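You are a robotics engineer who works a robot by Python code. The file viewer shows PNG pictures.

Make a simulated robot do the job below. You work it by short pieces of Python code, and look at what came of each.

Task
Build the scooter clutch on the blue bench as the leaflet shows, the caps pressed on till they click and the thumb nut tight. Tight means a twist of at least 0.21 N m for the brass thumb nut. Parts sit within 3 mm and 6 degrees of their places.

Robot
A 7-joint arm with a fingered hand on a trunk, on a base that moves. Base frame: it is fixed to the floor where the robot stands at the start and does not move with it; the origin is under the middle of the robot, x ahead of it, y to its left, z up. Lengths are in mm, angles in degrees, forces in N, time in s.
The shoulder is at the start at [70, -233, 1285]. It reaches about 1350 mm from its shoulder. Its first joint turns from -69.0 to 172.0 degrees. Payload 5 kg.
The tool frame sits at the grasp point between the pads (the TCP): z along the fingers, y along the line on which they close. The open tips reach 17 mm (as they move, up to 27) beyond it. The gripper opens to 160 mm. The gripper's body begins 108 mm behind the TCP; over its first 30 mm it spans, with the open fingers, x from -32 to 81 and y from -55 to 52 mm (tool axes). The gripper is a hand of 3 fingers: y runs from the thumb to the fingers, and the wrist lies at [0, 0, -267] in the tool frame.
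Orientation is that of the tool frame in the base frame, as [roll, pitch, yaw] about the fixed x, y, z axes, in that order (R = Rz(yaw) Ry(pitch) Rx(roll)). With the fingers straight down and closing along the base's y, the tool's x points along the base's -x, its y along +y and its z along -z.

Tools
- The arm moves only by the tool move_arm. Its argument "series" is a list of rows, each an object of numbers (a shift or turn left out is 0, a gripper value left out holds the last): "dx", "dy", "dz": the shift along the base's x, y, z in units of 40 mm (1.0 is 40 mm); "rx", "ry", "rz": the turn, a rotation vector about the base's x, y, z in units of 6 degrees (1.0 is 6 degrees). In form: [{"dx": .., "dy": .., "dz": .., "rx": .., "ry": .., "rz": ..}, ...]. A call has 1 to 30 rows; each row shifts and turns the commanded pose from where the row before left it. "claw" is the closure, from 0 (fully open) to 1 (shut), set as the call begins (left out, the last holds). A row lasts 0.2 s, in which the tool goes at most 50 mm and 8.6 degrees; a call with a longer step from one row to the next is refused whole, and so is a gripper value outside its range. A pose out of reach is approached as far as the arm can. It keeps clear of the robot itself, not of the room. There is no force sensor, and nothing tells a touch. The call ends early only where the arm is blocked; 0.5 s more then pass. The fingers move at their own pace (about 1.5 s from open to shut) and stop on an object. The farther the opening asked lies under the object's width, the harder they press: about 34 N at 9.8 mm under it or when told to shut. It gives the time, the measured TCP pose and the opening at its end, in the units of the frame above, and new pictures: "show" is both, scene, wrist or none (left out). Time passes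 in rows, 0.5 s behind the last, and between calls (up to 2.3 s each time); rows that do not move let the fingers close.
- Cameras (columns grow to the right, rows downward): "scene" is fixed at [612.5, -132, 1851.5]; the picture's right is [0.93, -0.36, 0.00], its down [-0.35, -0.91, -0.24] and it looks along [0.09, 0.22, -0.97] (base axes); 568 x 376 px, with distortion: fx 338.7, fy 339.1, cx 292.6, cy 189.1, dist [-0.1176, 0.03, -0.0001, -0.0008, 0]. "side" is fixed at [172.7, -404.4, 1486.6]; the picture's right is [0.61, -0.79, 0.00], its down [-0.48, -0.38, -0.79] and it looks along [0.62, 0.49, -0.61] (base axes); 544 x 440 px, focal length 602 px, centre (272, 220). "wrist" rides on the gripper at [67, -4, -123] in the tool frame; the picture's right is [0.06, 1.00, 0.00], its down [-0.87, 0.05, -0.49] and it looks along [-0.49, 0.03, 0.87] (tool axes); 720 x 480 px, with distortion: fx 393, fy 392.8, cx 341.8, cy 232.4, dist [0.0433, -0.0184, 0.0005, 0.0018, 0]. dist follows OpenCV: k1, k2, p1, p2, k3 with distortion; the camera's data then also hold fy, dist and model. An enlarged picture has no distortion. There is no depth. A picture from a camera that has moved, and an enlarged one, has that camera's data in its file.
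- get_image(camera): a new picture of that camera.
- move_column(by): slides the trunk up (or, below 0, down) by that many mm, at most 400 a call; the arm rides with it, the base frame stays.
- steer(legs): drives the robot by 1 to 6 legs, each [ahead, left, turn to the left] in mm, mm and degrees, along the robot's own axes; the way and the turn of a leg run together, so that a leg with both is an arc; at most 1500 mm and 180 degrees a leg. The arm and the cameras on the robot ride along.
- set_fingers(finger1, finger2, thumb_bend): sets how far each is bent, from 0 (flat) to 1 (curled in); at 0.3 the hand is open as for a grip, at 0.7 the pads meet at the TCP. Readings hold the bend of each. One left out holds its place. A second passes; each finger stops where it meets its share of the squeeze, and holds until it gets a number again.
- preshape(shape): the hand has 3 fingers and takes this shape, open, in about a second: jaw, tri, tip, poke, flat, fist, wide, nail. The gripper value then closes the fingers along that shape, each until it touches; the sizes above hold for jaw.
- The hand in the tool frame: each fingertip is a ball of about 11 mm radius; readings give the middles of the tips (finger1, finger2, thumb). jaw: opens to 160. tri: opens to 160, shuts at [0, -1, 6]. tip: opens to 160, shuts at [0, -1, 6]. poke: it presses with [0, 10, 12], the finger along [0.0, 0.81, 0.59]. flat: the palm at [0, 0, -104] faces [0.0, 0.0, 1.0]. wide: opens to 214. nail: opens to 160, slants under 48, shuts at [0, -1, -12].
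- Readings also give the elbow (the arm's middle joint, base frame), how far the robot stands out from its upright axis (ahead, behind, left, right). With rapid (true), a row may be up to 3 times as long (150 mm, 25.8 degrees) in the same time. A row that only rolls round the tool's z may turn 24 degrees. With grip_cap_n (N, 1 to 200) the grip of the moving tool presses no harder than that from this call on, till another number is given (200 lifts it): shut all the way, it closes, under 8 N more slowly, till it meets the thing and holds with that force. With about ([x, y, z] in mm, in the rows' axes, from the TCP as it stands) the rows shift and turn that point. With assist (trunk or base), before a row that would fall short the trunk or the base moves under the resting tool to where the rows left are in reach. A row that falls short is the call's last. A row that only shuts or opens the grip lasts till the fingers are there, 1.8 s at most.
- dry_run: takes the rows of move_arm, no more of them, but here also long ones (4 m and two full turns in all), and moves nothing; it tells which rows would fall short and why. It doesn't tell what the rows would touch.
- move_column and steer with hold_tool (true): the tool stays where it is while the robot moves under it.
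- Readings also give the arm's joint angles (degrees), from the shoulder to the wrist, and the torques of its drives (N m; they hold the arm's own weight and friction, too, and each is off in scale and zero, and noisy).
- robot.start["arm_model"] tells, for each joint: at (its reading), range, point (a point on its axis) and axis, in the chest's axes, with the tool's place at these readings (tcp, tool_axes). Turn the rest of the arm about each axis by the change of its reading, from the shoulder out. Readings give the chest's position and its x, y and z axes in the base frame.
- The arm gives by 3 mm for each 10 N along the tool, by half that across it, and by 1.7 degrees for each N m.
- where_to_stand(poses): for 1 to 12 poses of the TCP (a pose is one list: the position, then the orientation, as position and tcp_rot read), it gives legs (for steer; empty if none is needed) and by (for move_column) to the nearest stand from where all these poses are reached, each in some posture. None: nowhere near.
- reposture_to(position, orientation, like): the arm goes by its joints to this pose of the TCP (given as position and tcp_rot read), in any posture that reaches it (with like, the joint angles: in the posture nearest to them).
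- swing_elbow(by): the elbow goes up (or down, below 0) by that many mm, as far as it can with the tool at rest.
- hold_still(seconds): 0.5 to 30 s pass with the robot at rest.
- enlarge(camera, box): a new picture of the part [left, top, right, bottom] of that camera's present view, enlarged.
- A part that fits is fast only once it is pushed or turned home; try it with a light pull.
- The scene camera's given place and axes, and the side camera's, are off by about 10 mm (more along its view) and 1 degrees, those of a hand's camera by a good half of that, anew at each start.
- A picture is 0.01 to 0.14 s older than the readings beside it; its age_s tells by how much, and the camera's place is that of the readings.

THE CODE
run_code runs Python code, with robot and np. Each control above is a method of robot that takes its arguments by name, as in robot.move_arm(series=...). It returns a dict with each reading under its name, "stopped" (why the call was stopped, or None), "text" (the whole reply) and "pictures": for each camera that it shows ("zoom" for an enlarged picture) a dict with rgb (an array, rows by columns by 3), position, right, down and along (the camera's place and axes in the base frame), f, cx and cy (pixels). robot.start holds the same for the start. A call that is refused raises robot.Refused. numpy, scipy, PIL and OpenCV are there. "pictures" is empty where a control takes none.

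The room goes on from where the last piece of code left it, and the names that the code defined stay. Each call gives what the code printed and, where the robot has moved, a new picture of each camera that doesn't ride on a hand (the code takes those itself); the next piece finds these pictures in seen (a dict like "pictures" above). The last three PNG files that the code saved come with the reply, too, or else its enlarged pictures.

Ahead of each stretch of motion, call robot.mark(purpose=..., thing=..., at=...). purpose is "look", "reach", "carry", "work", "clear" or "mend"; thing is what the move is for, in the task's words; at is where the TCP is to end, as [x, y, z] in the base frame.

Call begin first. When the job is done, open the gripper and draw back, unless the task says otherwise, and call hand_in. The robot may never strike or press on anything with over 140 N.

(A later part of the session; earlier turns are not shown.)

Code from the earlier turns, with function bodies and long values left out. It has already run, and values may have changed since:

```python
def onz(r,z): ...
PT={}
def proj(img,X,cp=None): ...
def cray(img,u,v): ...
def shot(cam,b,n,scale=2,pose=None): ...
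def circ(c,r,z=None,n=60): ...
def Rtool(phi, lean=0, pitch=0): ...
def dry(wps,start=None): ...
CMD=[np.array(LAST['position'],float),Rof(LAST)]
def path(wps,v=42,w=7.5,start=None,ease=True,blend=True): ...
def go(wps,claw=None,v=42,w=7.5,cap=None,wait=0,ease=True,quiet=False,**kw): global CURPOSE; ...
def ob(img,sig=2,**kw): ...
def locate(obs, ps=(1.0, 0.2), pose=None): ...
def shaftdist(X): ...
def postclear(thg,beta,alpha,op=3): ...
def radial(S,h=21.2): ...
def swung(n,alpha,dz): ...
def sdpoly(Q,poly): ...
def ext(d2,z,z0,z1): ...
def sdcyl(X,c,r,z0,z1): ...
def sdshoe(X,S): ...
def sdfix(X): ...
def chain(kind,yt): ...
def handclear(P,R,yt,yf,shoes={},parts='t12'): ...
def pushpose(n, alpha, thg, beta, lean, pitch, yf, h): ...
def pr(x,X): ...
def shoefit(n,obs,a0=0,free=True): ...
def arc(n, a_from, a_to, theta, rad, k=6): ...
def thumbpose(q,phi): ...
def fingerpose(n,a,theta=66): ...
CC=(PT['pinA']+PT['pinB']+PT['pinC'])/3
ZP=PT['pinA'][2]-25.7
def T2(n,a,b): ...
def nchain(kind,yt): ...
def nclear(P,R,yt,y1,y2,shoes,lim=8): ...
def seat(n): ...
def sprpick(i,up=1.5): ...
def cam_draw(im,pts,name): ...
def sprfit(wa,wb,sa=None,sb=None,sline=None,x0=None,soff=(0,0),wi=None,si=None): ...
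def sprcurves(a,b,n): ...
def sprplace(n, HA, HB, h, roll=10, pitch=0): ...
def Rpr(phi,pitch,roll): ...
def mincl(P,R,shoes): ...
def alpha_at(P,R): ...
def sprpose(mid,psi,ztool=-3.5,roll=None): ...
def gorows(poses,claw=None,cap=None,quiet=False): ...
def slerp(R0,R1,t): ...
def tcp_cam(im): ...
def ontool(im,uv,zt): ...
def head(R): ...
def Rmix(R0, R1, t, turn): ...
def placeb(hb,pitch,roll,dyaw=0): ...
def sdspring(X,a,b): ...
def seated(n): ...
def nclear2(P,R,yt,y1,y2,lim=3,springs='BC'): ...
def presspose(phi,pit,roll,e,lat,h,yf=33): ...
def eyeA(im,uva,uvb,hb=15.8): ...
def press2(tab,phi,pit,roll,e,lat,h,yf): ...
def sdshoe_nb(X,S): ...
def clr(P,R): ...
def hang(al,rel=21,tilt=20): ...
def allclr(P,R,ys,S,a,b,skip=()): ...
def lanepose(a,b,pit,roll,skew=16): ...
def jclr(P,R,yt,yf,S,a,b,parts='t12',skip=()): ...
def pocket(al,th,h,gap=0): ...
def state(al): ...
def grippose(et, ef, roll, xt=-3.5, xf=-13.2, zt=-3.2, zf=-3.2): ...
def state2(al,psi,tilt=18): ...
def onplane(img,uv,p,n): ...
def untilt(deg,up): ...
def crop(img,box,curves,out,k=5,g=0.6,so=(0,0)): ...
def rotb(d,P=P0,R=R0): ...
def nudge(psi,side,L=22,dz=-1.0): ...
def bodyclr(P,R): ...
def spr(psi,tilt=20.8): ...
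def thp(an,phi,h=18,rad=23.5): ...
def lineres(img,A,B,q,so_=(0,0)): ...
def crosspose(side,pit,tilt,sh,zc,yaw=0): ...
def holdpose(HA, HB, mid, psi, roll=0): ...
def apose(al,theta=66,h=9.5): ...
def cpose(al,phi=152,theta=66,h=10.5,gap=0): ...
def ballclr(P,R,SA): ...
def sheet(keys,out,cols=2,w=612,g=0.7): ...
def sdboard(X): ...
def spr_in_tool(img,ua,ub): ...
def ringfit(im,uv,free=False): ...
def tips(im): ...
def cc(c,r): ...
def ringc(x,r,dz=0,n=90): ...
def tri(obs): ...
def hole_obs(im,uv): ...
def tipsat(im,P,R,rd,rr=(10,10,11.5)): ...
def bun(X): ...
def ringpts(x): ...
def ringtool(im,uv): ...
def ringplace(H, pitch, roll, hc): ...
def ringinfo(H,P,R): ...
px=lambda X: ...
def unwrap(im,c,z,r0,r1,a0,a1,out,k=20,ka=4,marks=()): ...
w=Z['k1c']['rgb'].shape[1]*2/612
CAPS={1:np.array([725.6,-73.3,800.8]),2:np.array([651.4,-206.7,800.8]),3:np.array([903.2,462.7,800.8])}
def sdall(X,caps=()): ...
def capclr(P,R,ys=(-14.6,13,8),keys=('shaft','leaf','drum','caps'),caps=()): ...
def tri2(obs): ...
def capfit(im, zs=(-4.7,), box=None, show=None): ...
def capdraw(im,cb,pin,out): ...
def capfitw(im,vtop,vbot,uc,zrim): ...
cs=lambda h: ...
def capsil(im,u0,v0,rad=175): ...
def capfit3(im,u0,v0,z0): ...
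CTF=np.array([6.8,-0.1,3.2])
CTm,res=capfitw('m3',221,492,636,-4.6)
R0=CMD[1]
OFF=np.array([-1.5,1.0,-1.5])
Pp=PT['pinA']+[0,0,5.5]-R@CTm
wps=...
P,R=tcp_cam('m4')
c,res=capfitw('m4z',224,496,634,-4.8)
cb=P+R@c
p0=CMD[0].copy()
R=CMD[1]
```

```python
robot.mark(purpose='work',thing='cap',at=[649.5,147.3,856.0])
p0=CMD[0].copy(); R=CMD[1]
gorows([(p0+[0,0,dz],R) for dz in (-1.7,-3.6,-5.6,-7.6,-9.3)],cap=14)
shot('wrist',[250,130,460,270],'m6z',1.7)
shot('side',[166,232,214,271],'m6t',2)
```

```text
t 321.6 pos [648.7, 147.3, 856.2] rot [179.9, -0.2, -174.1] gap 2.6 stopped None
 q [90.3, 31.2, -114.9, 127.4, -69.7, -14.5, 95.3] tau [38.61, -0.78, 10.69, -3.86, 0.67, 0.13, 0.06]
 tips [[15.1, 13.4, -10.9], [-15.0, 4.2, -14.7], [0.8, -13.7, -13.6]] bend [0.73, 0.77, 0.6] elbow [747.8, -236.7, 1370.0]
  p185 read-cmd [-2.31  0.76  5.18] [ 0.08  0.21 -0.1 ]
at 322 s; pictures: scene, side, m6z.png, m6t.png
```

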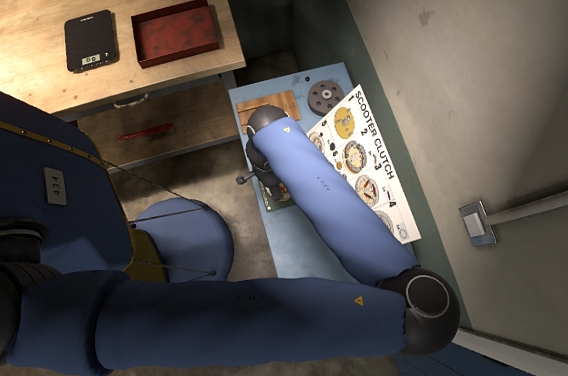

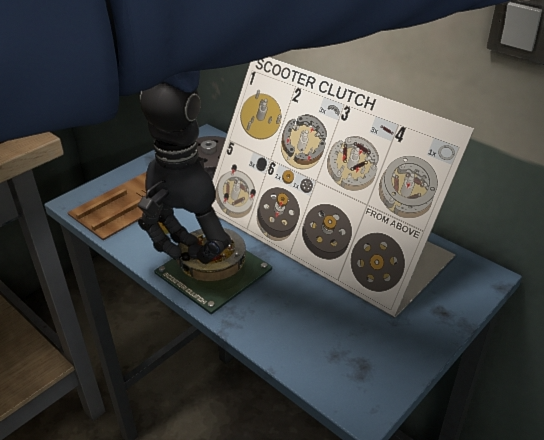

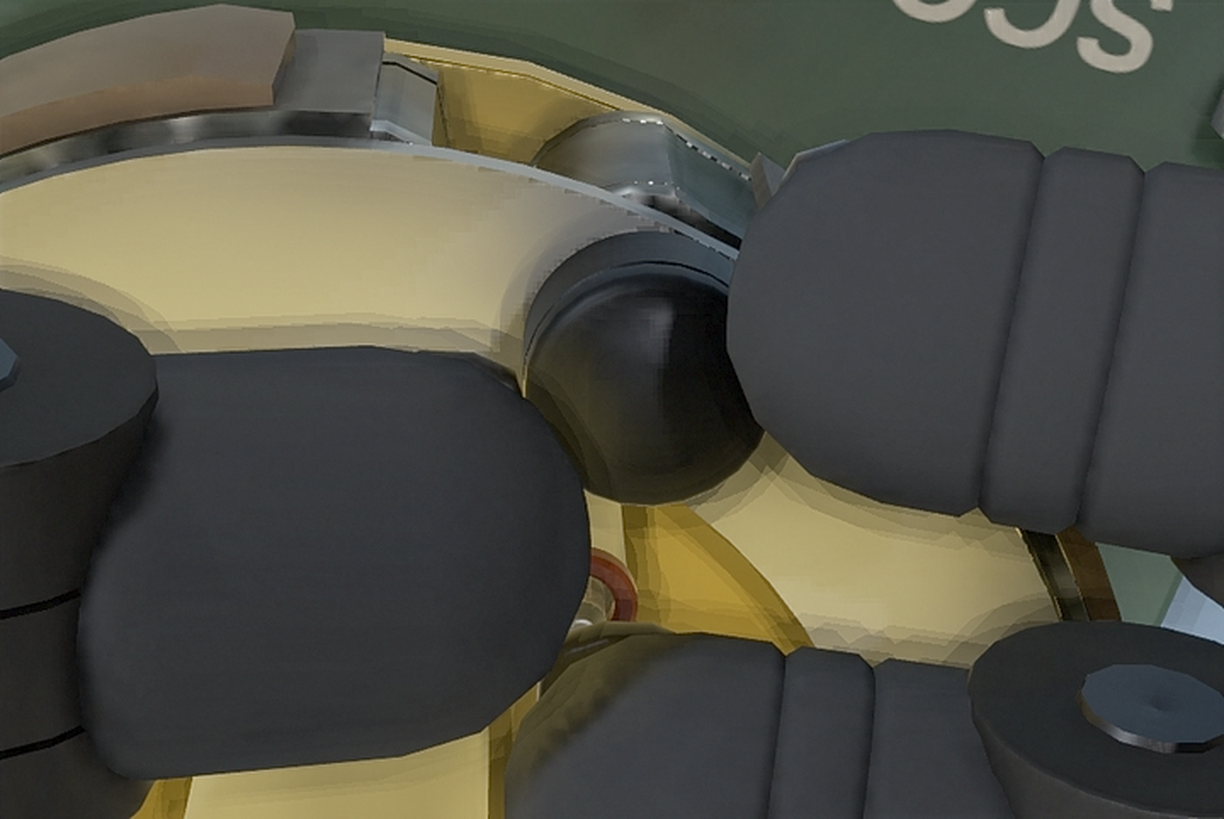

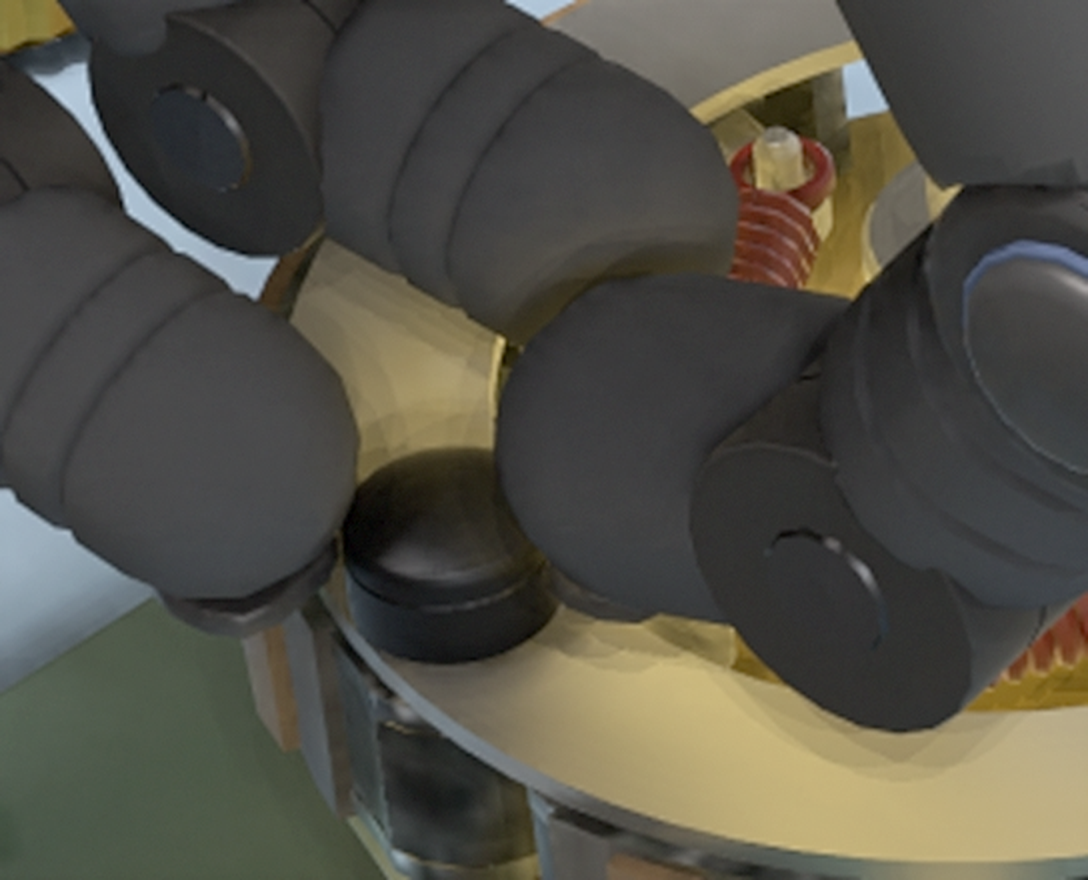

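```python
p0=CMD[0].copy(); R=CMD[1]
gorows([(p0+[0.2,-0.6,-1.2],R),(p0+[0.3,-0.9,-2.4],R)])
shot('wrist',[250,130,460,270],'m7z',1.7)
shot('side',[166,232,214,271],'m7t',2)
```

```text
t 322.2 pos [650.8, 147.3, 853.5] rot [179.8, 0.0, -173.8] gap 3.2 stopped None
 q [90.1, 31.2, -115.0, 127.4, -69.7, -14.9, 95.1] tau [37.03, -0.57, 9.04, -4.49, 0.59, -0.19, 0.08]
 tips [[14.9, 15.2, -11.4], [-15.0, 4.2, -14.7], [0.8, -13.7, -13.6]] bend [0.73, 0.77, 0.6] elbow [750.2, -237.0, 1367.3]
  p186 read-cmd [-0.51  1.66  4.88] [0.2  0.02 0.2 ]
at 322 s; pictures: scene, side, m7z.png, m7t.png
```

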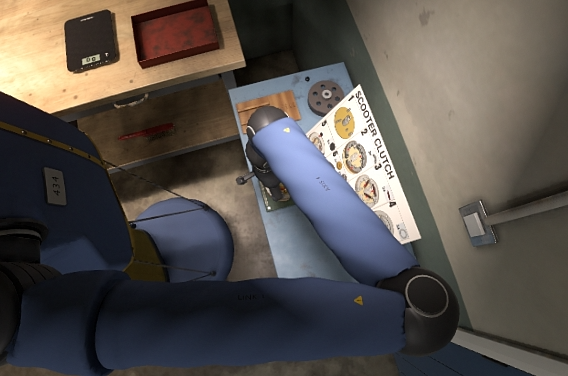

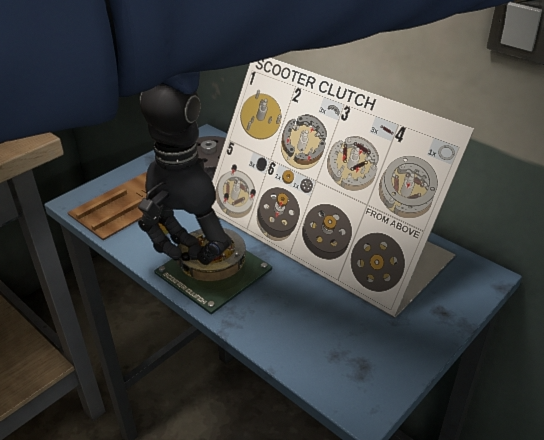

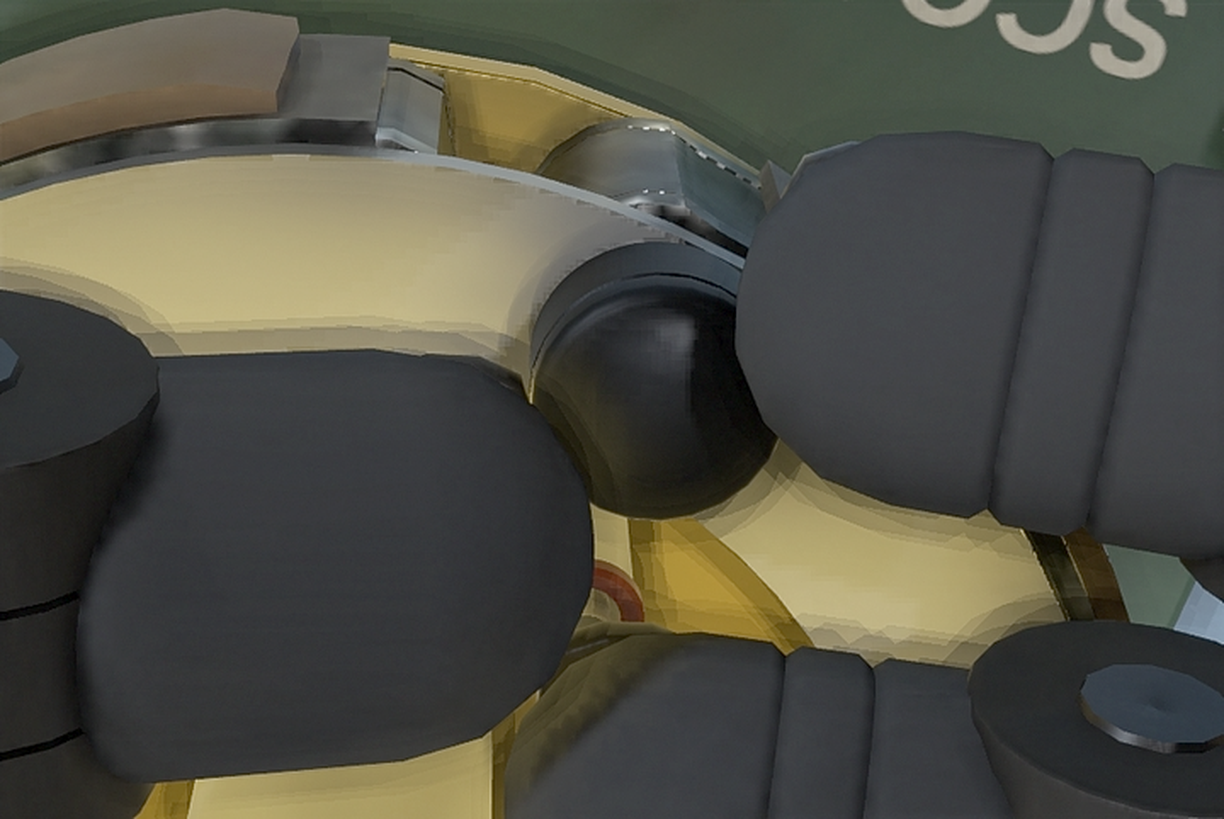

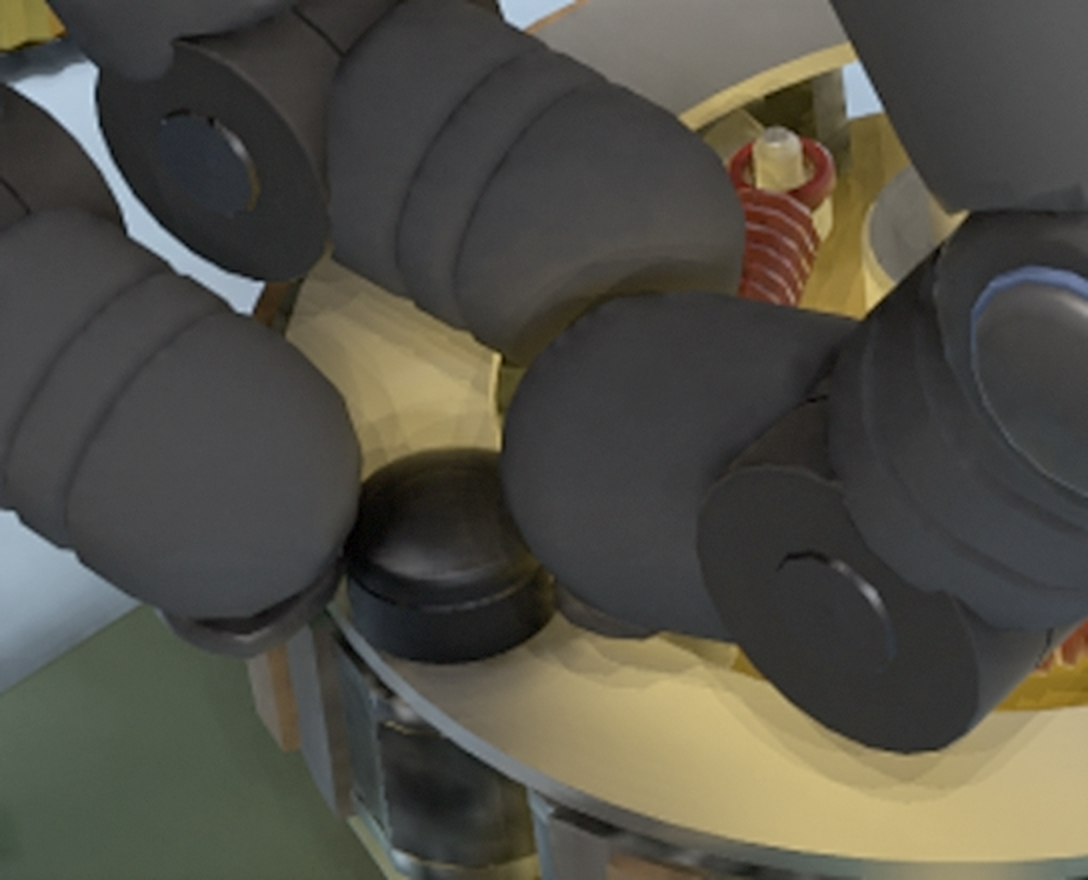

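```python
def capov(im,n,box,out,k=3,hs=(20.2,21.2)):
    cs=[]
    for h,col in zip(hs,((0,255,0),(255,255,0))):
        cs+= [(circ([*PT['pin'+n][:2],ZP+h],7.35),col),(circ([*PT['pin'+n][:2],ZP+h+7.5],7.35),col)]
    cs+=[(circ([CC[0],CC[1],ZP+20.2],38.5,n=200),(255,0,255)),(circ([CC[0],CC[1],ZP+20.2],54,n=200),(255,0,255))]
    cs+=[(circ(PT['post'+q],0.8),(0,255,255)) for q in 'ABC']
    crop(im,box,cs,out,k=k,g=.45)
capov('m7t','A',(280,400,680,760),'v1.png'); capov('k12t','C',(240,290,560,620),'v2.png'); capov('m4','C',(520,580,780,800),'v3.png',k=4)
```

```text
at 322 s; pictures: v1.png, v2.png, v3.png
```

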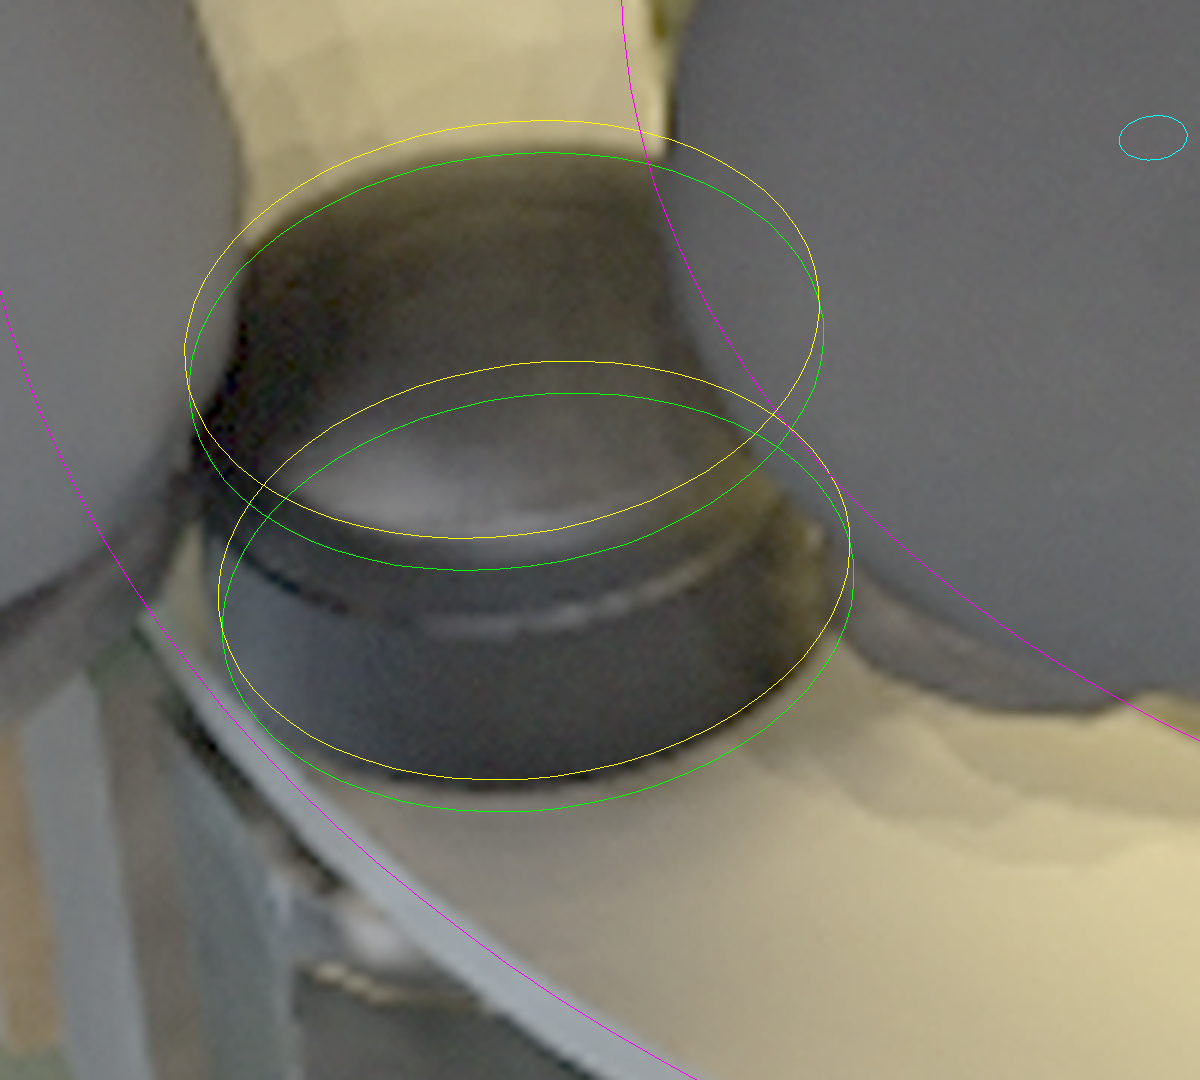

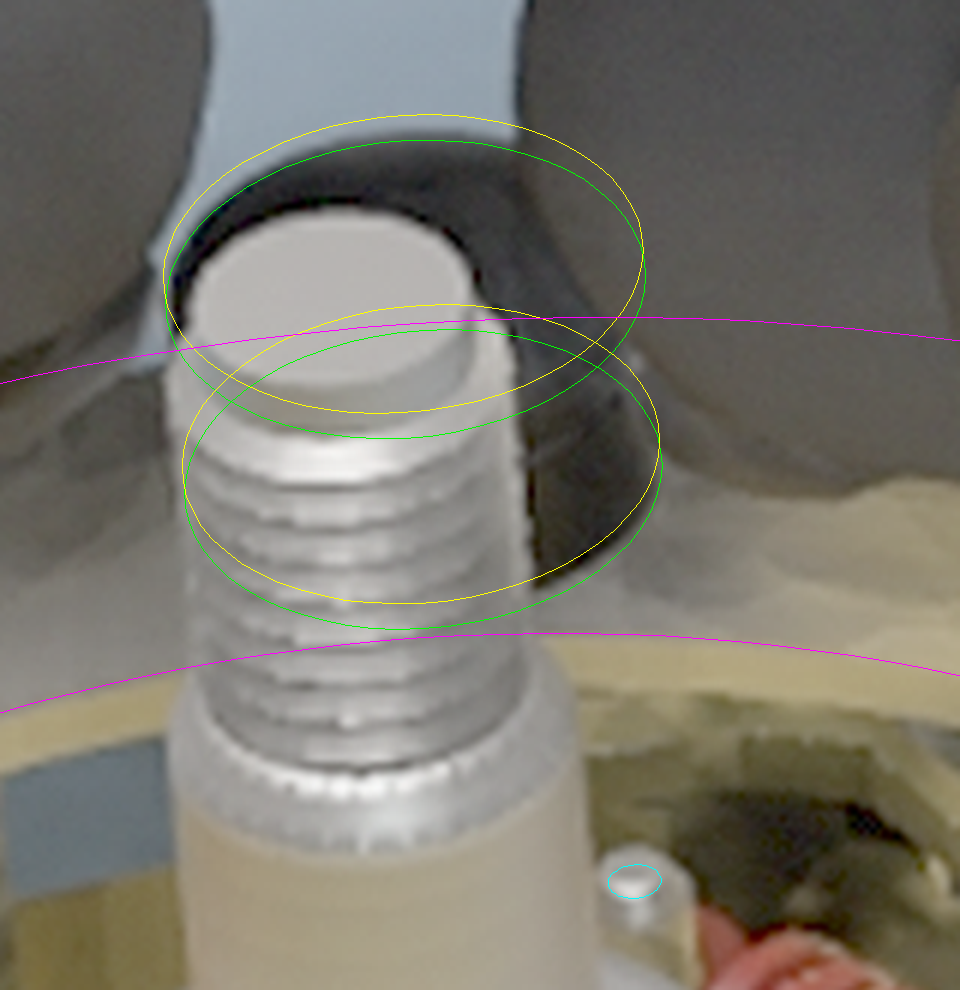

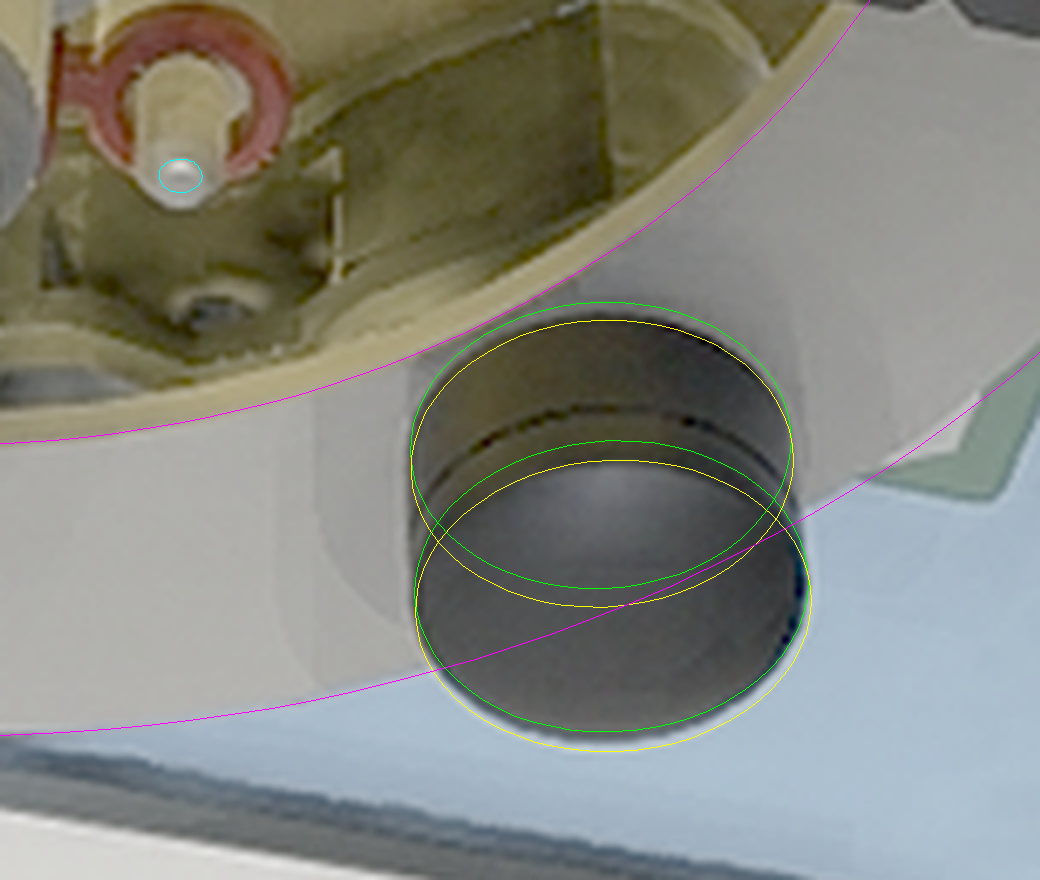

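```python
p0=CMD[0].copy(); R=CMD[1]; print(p0)
gorows([(p0+[-0.2,0.4,4],R),(p0+[-0.3,0.7,8],R),(p0+[-0.3,0.7,10.8],R),(p0+[-0.3,0.7,12.5],R)],cap=3)
shot('wrist',[250,130,460,270],'m8z',1.7)
shot('side',[166,232,214,271],'m8t',2)
```

```text
[651.31 145.64 848.62]
t 323.4 pos [649.6, 146.7, 857.5] rot [179.8, 0.2, -174.0] gap 1.5 stopped None
 q [90.4, 31.2, -114.7, 128.0, -70.2, -15.0, 96.0] tau [46.2, 0.36, 15.07, 0.14, -0.89, 0.59, -0.02]
 tips [[14.1, 13.8, -10.3], [-14.8, 8.5, -12.9], [-0.5, -13.7, -13.3]] bend [0.72, 0.75, 0.6] elbow [748.8, -234.7, 1368.8]
  p187 read-cmd [-1.41  0.36 -3.62] [ 0.22 -0.18  0.  ]
at 323 s; pictures: scene, side, m8z.png, m8t.png
```

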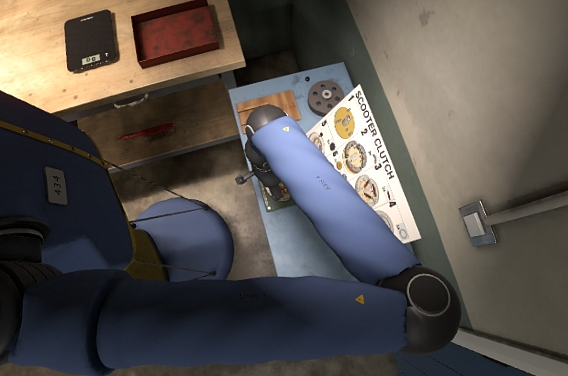

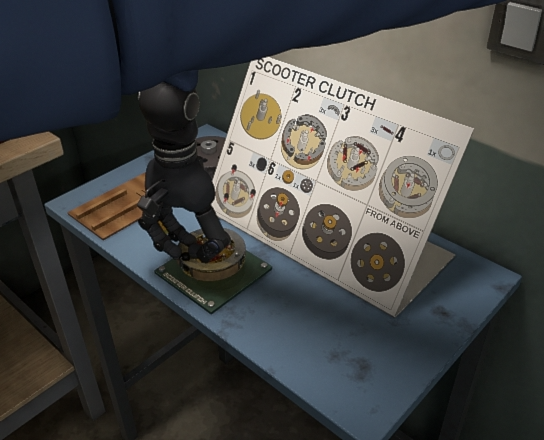

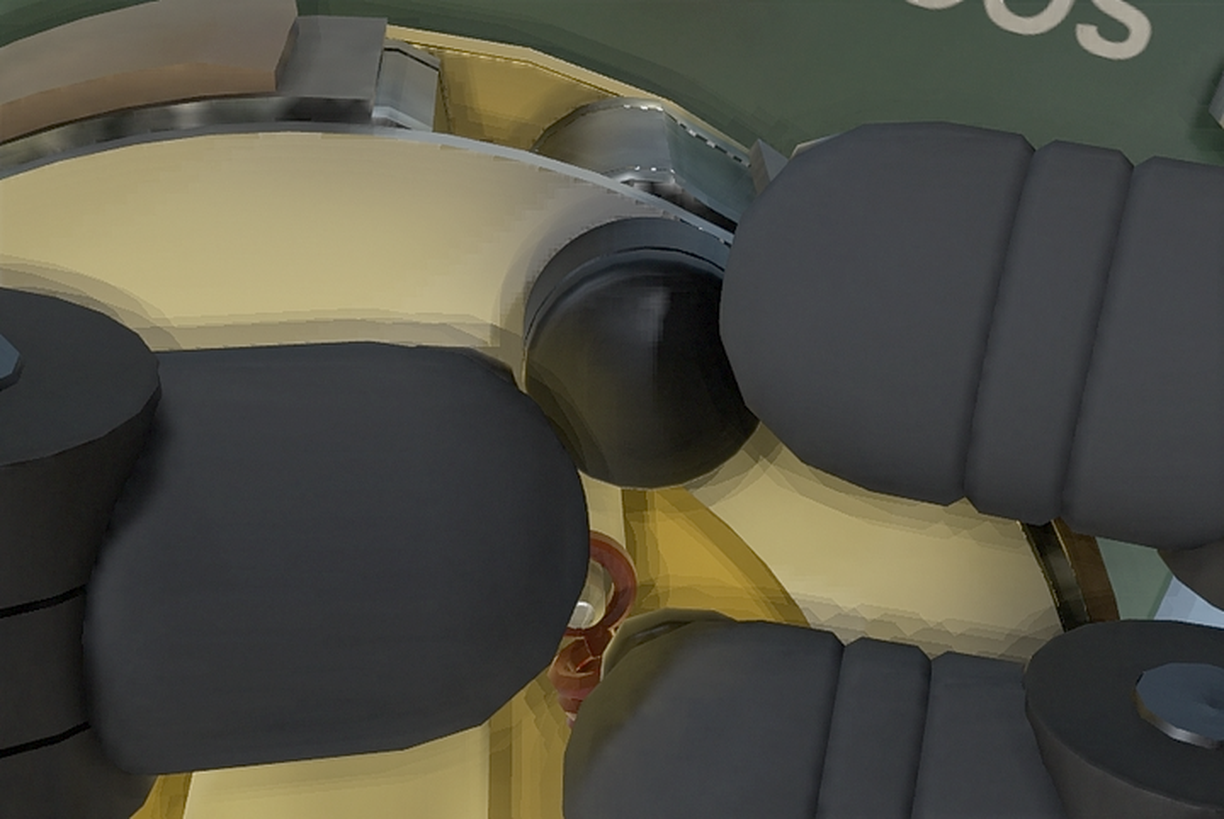

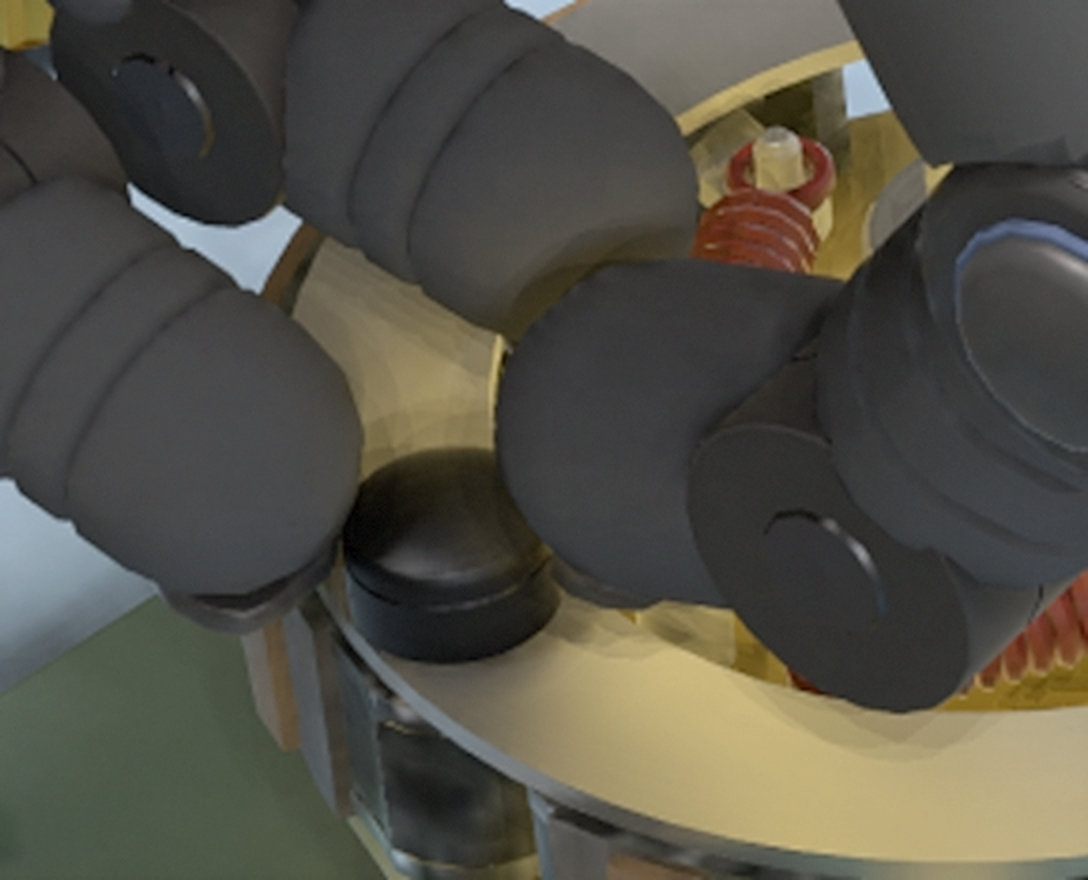

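```python
shot('scene',[285,64,329,94],'k3c',2)
print(onz(cray('k3c',310*w,(1189-990)*w),809))
R0=CMD[1]
for ph in (22,28,34):
    R=Rtool(ph); Pg=CAPS[3]+[0,0,0.3]-R@CTF; Ph=Pg+[1.5,-1,1.5]+[0,0,11]
    wps=[((650,150,878),R0),((662,225,892),Rtool(88)),((735,355,895),Rtool(62)),((845,440,872),Rtool(ph+6)),(Ph+[-6,0,14],R),(Ph,R)]
    print(ph,min(min(capclr(p,r,ys=(-23,21,21),caps='AC').values()) for p,r in path(wps,v=10)[3:]),capclr(Pg,R,ys=(-23,21,21)))
    Pb=PT['pinB']+[0,0,6]-R@CTF
    dry(wps); 
    print('B',capclr(Pb-[0,0,11],R,caps='AC',ys=(-15,13,4)))
    dry([((662,225,892),Rtool(88)),((735,355,895),Rtool(62)),(Ph,R),((760,300,915),R),((720,130,915),R),(Pb,R)])
```

```text
[903.18 462.71 809.  ]
22 11.5 {'2drum': 16.0, 'tdrum': 23.9}
every row is in reach
fingertips at the last pose, as now bent (base frame): [[913.0, 476.0, 825.0], [919.0, 446.0, 828.0], [893.0, 451.0, 828.0]]
B {'1shaft': 16.9, 'tshaft': 34.9}
every row is in reach
fingertips at the last pose, as now bent (base frame): [[706.0, 103.0, 878.0], [712.0, 73.0, 881.0], [686.0, 78.0, 881.0]]
28 11.5 {'2drum': 19.0, 'tdrum': 21.3}
every row is in reach
fingertips at the last pose, as now bent (base frame): [[912.0, 477.0, 825.0], [921.0, 447.0, 828.0], [894.0, 450.0, 828.0]]
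B {'1shaft': 15.5, '1caps': 31.3}
every row is in reach
fingertips at the last pose, as now bent (base frame): [[705.0, 104.0, 878.0], [714.0, 74.0, 881.0], [687.0, 77.0, 881.0]]
34 11.6 {'tdrum': 17.6, '2drum': 22.0}
every row is in reach
fingertips at the last pose, as now bent (base frame): [[910.0, 478.0, 825.0], [922.0, 449.0, 828.0], [895.0, 449.0, 828.0]]
B {'1shaft': 14.2, '1caps': 27.9}
every row is in reach
fingertips at the last pose, as now bent (base frame): [[703.0, 104.0, 878.0], [715.0, 76.0, 881.0], [688.0, 76.0, 881.0]]
at 323 s; pictures: scene, side, k3c.png
```

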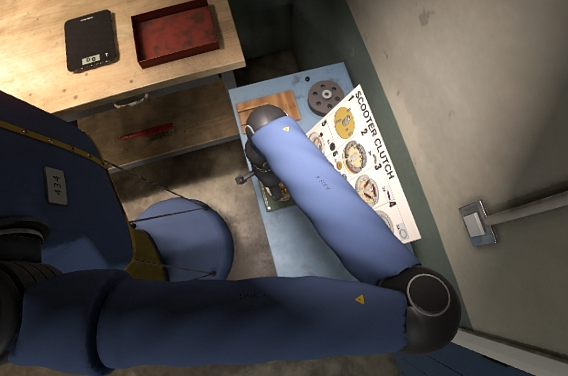

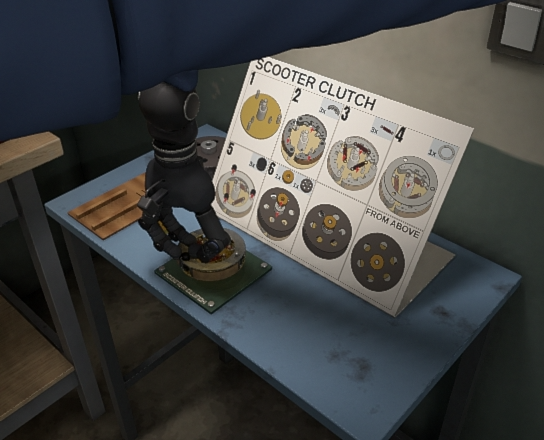

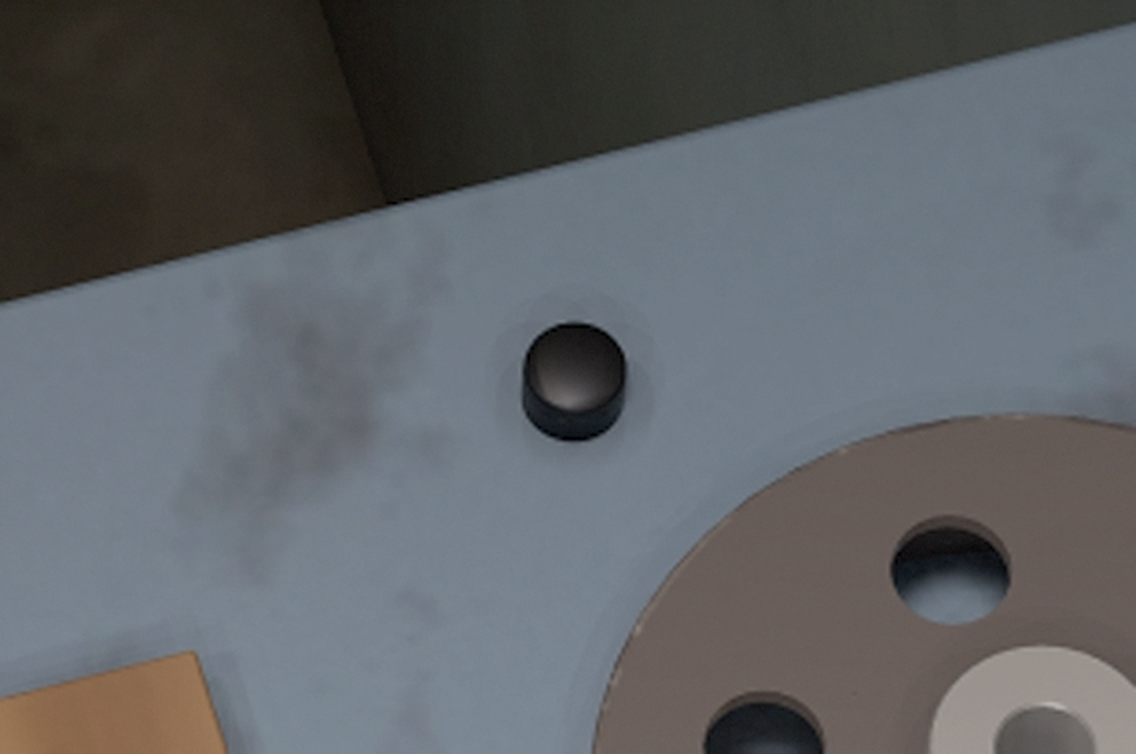

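```python
R0=CMD[1]; p0=CMD[0].copy()
robot.mark(purpose='clear',thing='cap',at=[649,147,872])
gorows([(p0+[0,0,-1],R0),(p0+[0,0,2],R0),(p0+[-1,1,13],R0)],claw=1-22/160,cap=200,quiet=True)
R=Rtool(30); Pg=CAPS[3]+[0,0,0.3]-R@CTF; Ph=Pg+[1.5,-1,1.5]+[0,0,11]
robot.mark(purpose='reach',thing='cap',at=[float(v) for v in Pg])
wps=[((652,175,886),R0),((665,235,893),Rtool(86)),((735,355,895),Rtool(62)),((845,440,872),Rtool(37)),(Ph+[-6,0,14],R),(Ph,R)]
go(wps,v=42)
shot('wrist',[250,130,460,270],'n1',1.7)
shot('wrist',[120,120,660,480],'n1w',1.7)
m=capfit3('n1',640,290,14)
```

```text
p188 read-cmd [-1.51  2.16 -1.12] [ 0.22 -0.18  0.  ]
t 327.5 pos [906.4, 456.8, 815.5] rot [-179.9, -0.1, 120.0] gap 21.3 stopped None
 q [86.9, -1.9, -113.0, 67.6, -67.6, 5.3, 138.9] tau [58.29, -0.97, 15.87, -6.88, 0.14, 0.36, 0.05]
 tips [[15.4, 21.9, -11.2], [-14.9, 20.6, -12.3], [0.1, -22.6, -13.4]] bend [0.7, 0.7, 0.55] elbow [763.3, 84.1, 1340.1]
  p189 read-cmd [-1.79  0.94 -1.3 ] [0.04 0.14 0.  ]
n1 cap bottom in tool [ 8.25  0.08 15.06] med res 0.41
at 328 s; pictures: scene, side, n1.png, n1w.png
```

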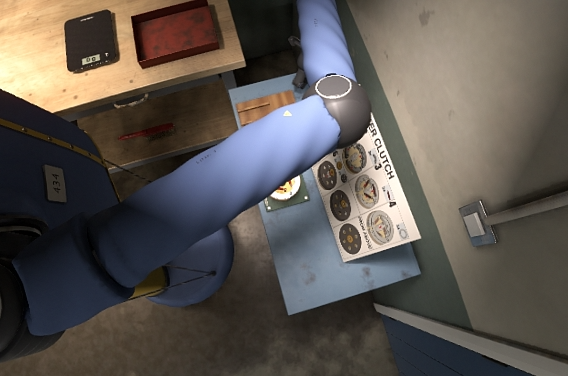

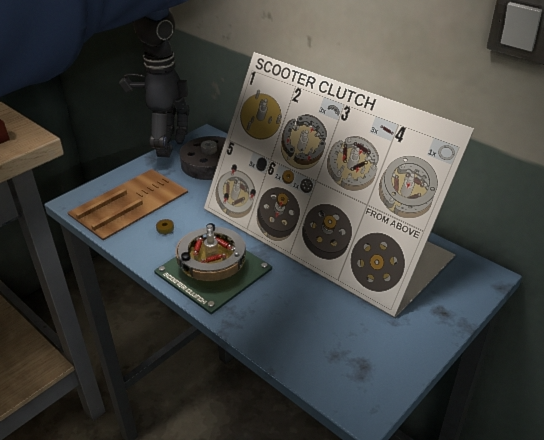

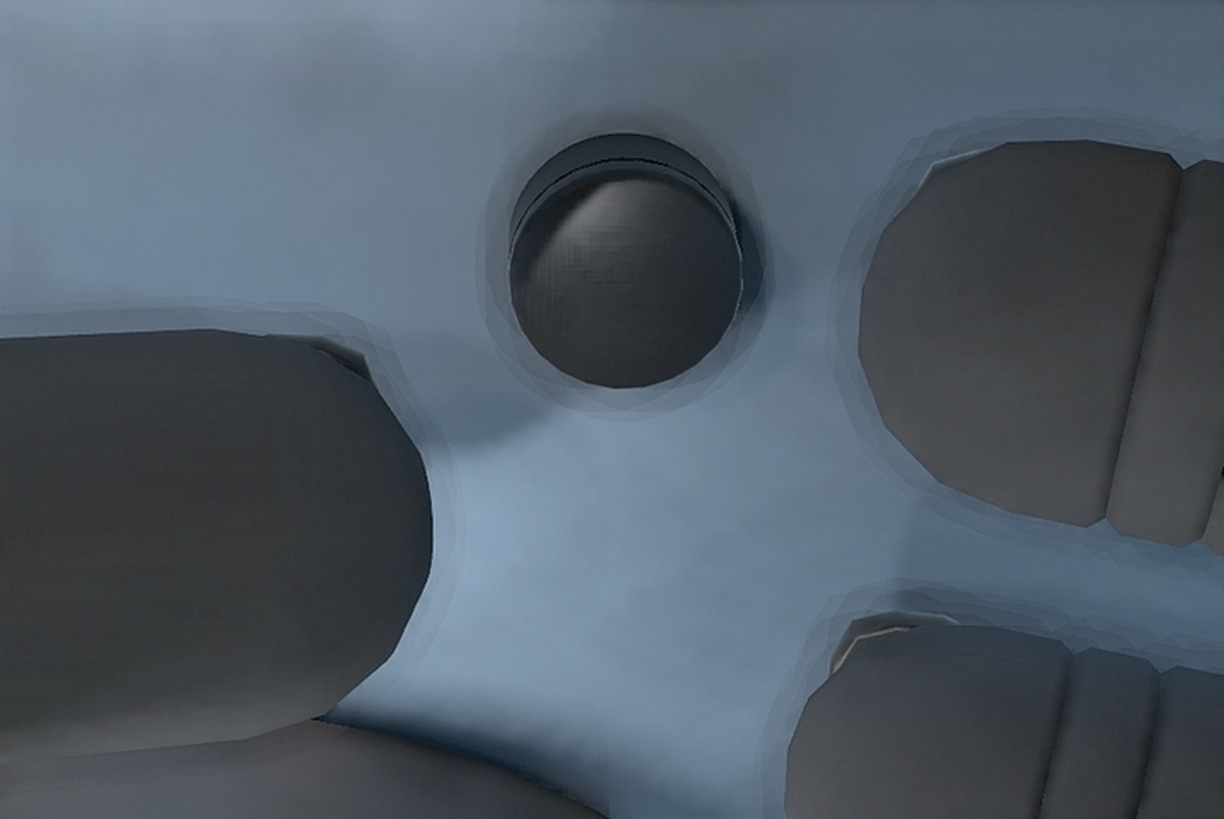

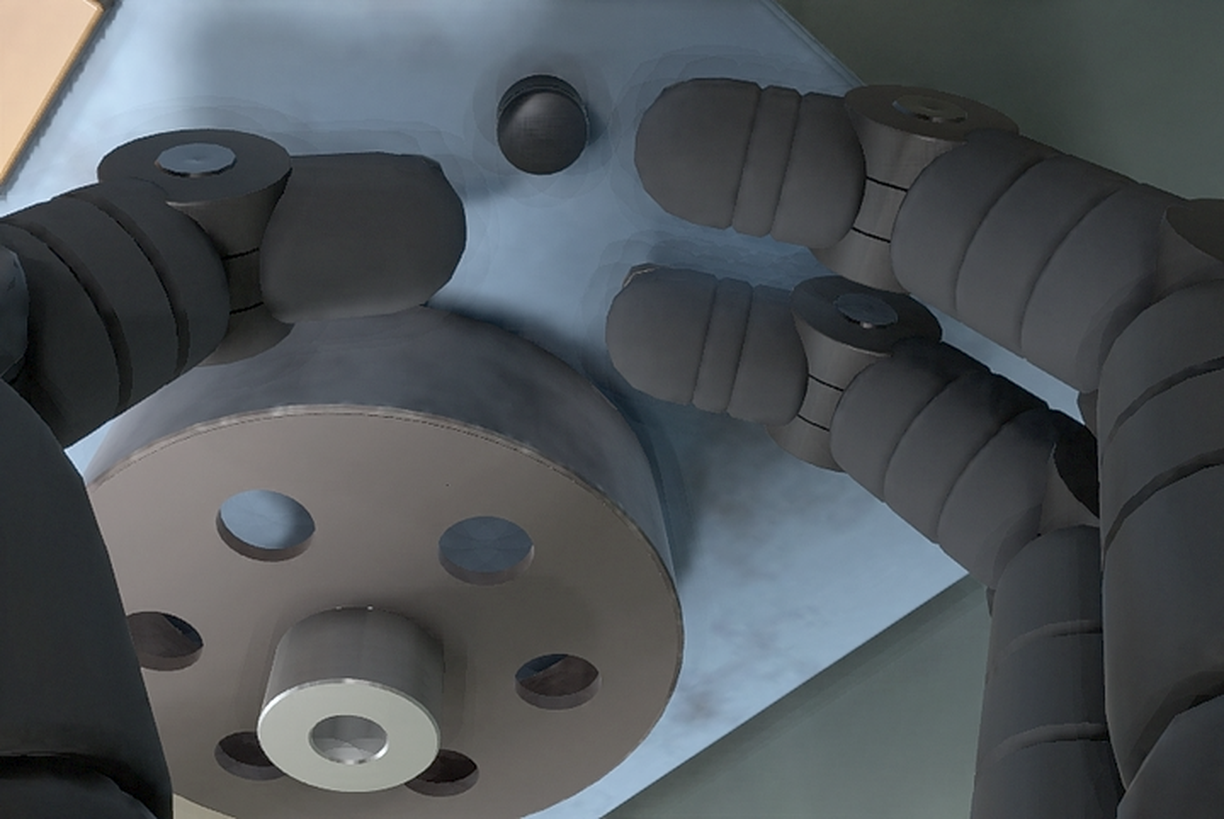

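```python
R=CMD[1]
d=R@(np.array([8.35,0.08,14.8])-CTF); print(d)
p0=CMD[0].copy()
gorows([(p0+d*[1,1,.4],R),(p0+d*[1,1,.85],R),(p0+d,R)],claw=1-17/160)
shot('wrist',[250,130,460,270],'n2',1.7)
m=capfit3('n2',628,355,3)
```

```text
[ -0.62   1.43 -11.6 ]
t 328.6 pos [906.7, 458.3, 804.0] rot [179.8, 0.0, 120.1] gap 17.4 stopped None
 q [86.5, -2.4, -114.1, 67.1, -66.4, 5.5, 139.1] tau [57.85, -1.94, 15.69, -7.16, 0.17, 0.45, -0.03]
 tips [[14.4, 17.9, -12.1], [-15.2, 19.0, -12.5], [0.4, -20.3, -14.2]] bend [0.71, 0.71, 0.56] elbow [764.9, 89.4, 1335.7]
  p190 read-cmd [-0.87  1.01 -1.2 ] [ 0.1  -0.17  0.1 ]
n2 cap bottom in tool [ 6.02 -0.55  3.62] med res 0.41
at 329 s; pictures: scene, side, n2.png
```

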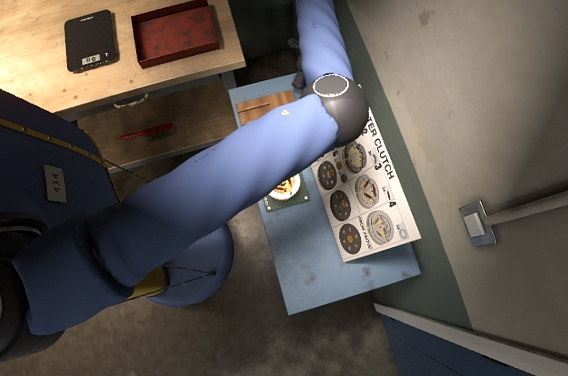

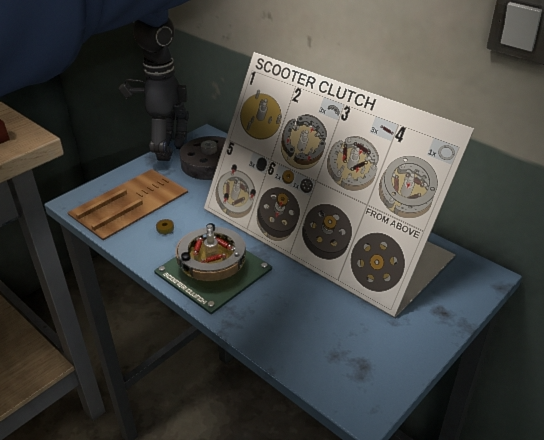

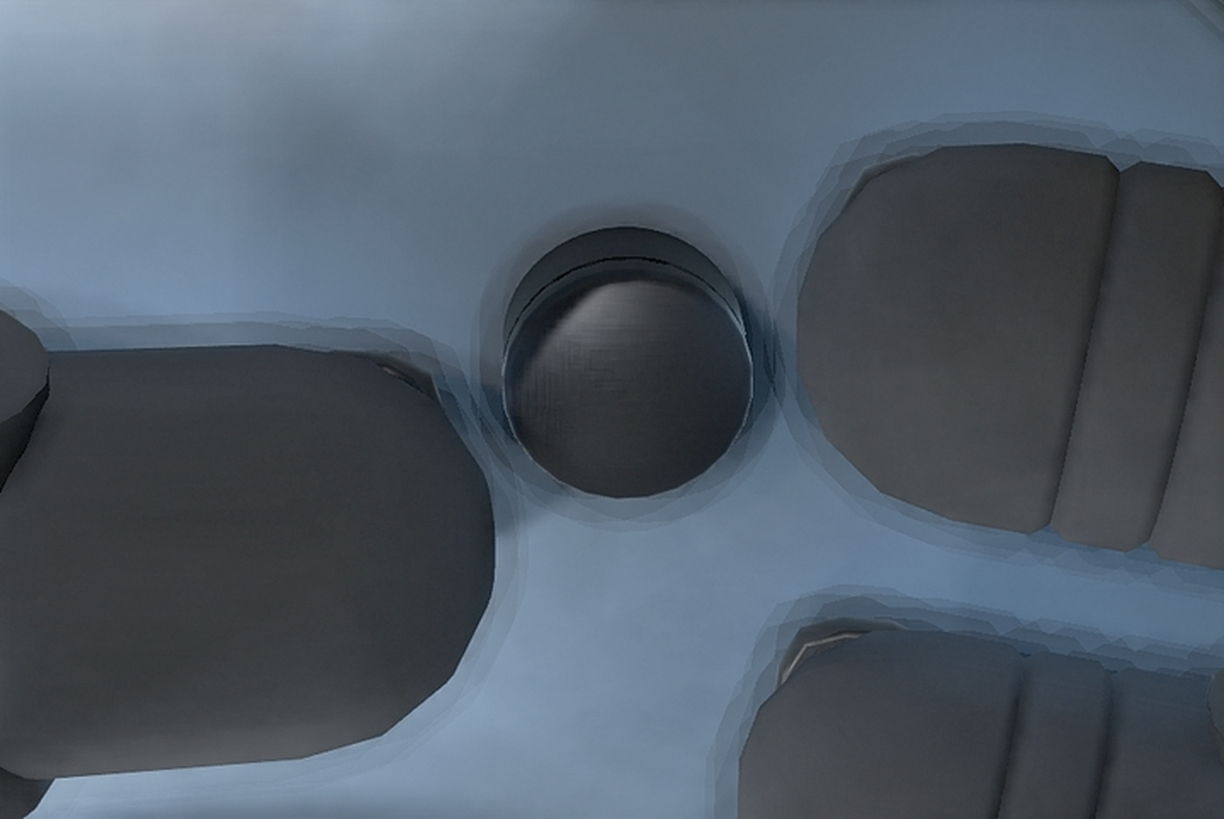

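```python
R=CMD[1]; p0=CMD[0]+R@np.array([-0.5,-0.2,0.4])
gorows([(p0,R)]*2,claw=1.0,cap=3,quiet=True)
robot.mark(purpose='carry',thing='cap',at=[701.0,82.5,857.0])
gorows([(p0+[0,0,3],R),(p0+[0,0,9],R)])
shot('wrist',[250,130,460,270],'n3',1.7)
```

```text
p191 read-cmd [-0.84  1.34 -1.1 ] [ 0.1  -0.17  0.1 ]
t 330.6 pos [907.2, 458.1, 812.3] rot [179.8, 0.0, 120.1] gap 3.8 stopped None
 q [87.0, -2.2, -113.7, 67.5, -66.9, 5.6, 139.2] tau [58.27, -1.7, 15.78, -7.04, 0.08, 0.4, 0.02]
 tips [[15.5, 11.5, -11.3], [-15.0, 10.4, -11.7], [0.3, -15.2, -12.8]] bend [0.73, 0.75, 0.59] elbow [763.7, 87.8, 1338.1]
  p192 read-cmd [-0.44  1.34 -1.5 ] [ 0.1  -0.17  0.1 ]
at 331 s; pictures: scene, side, n3.png
```

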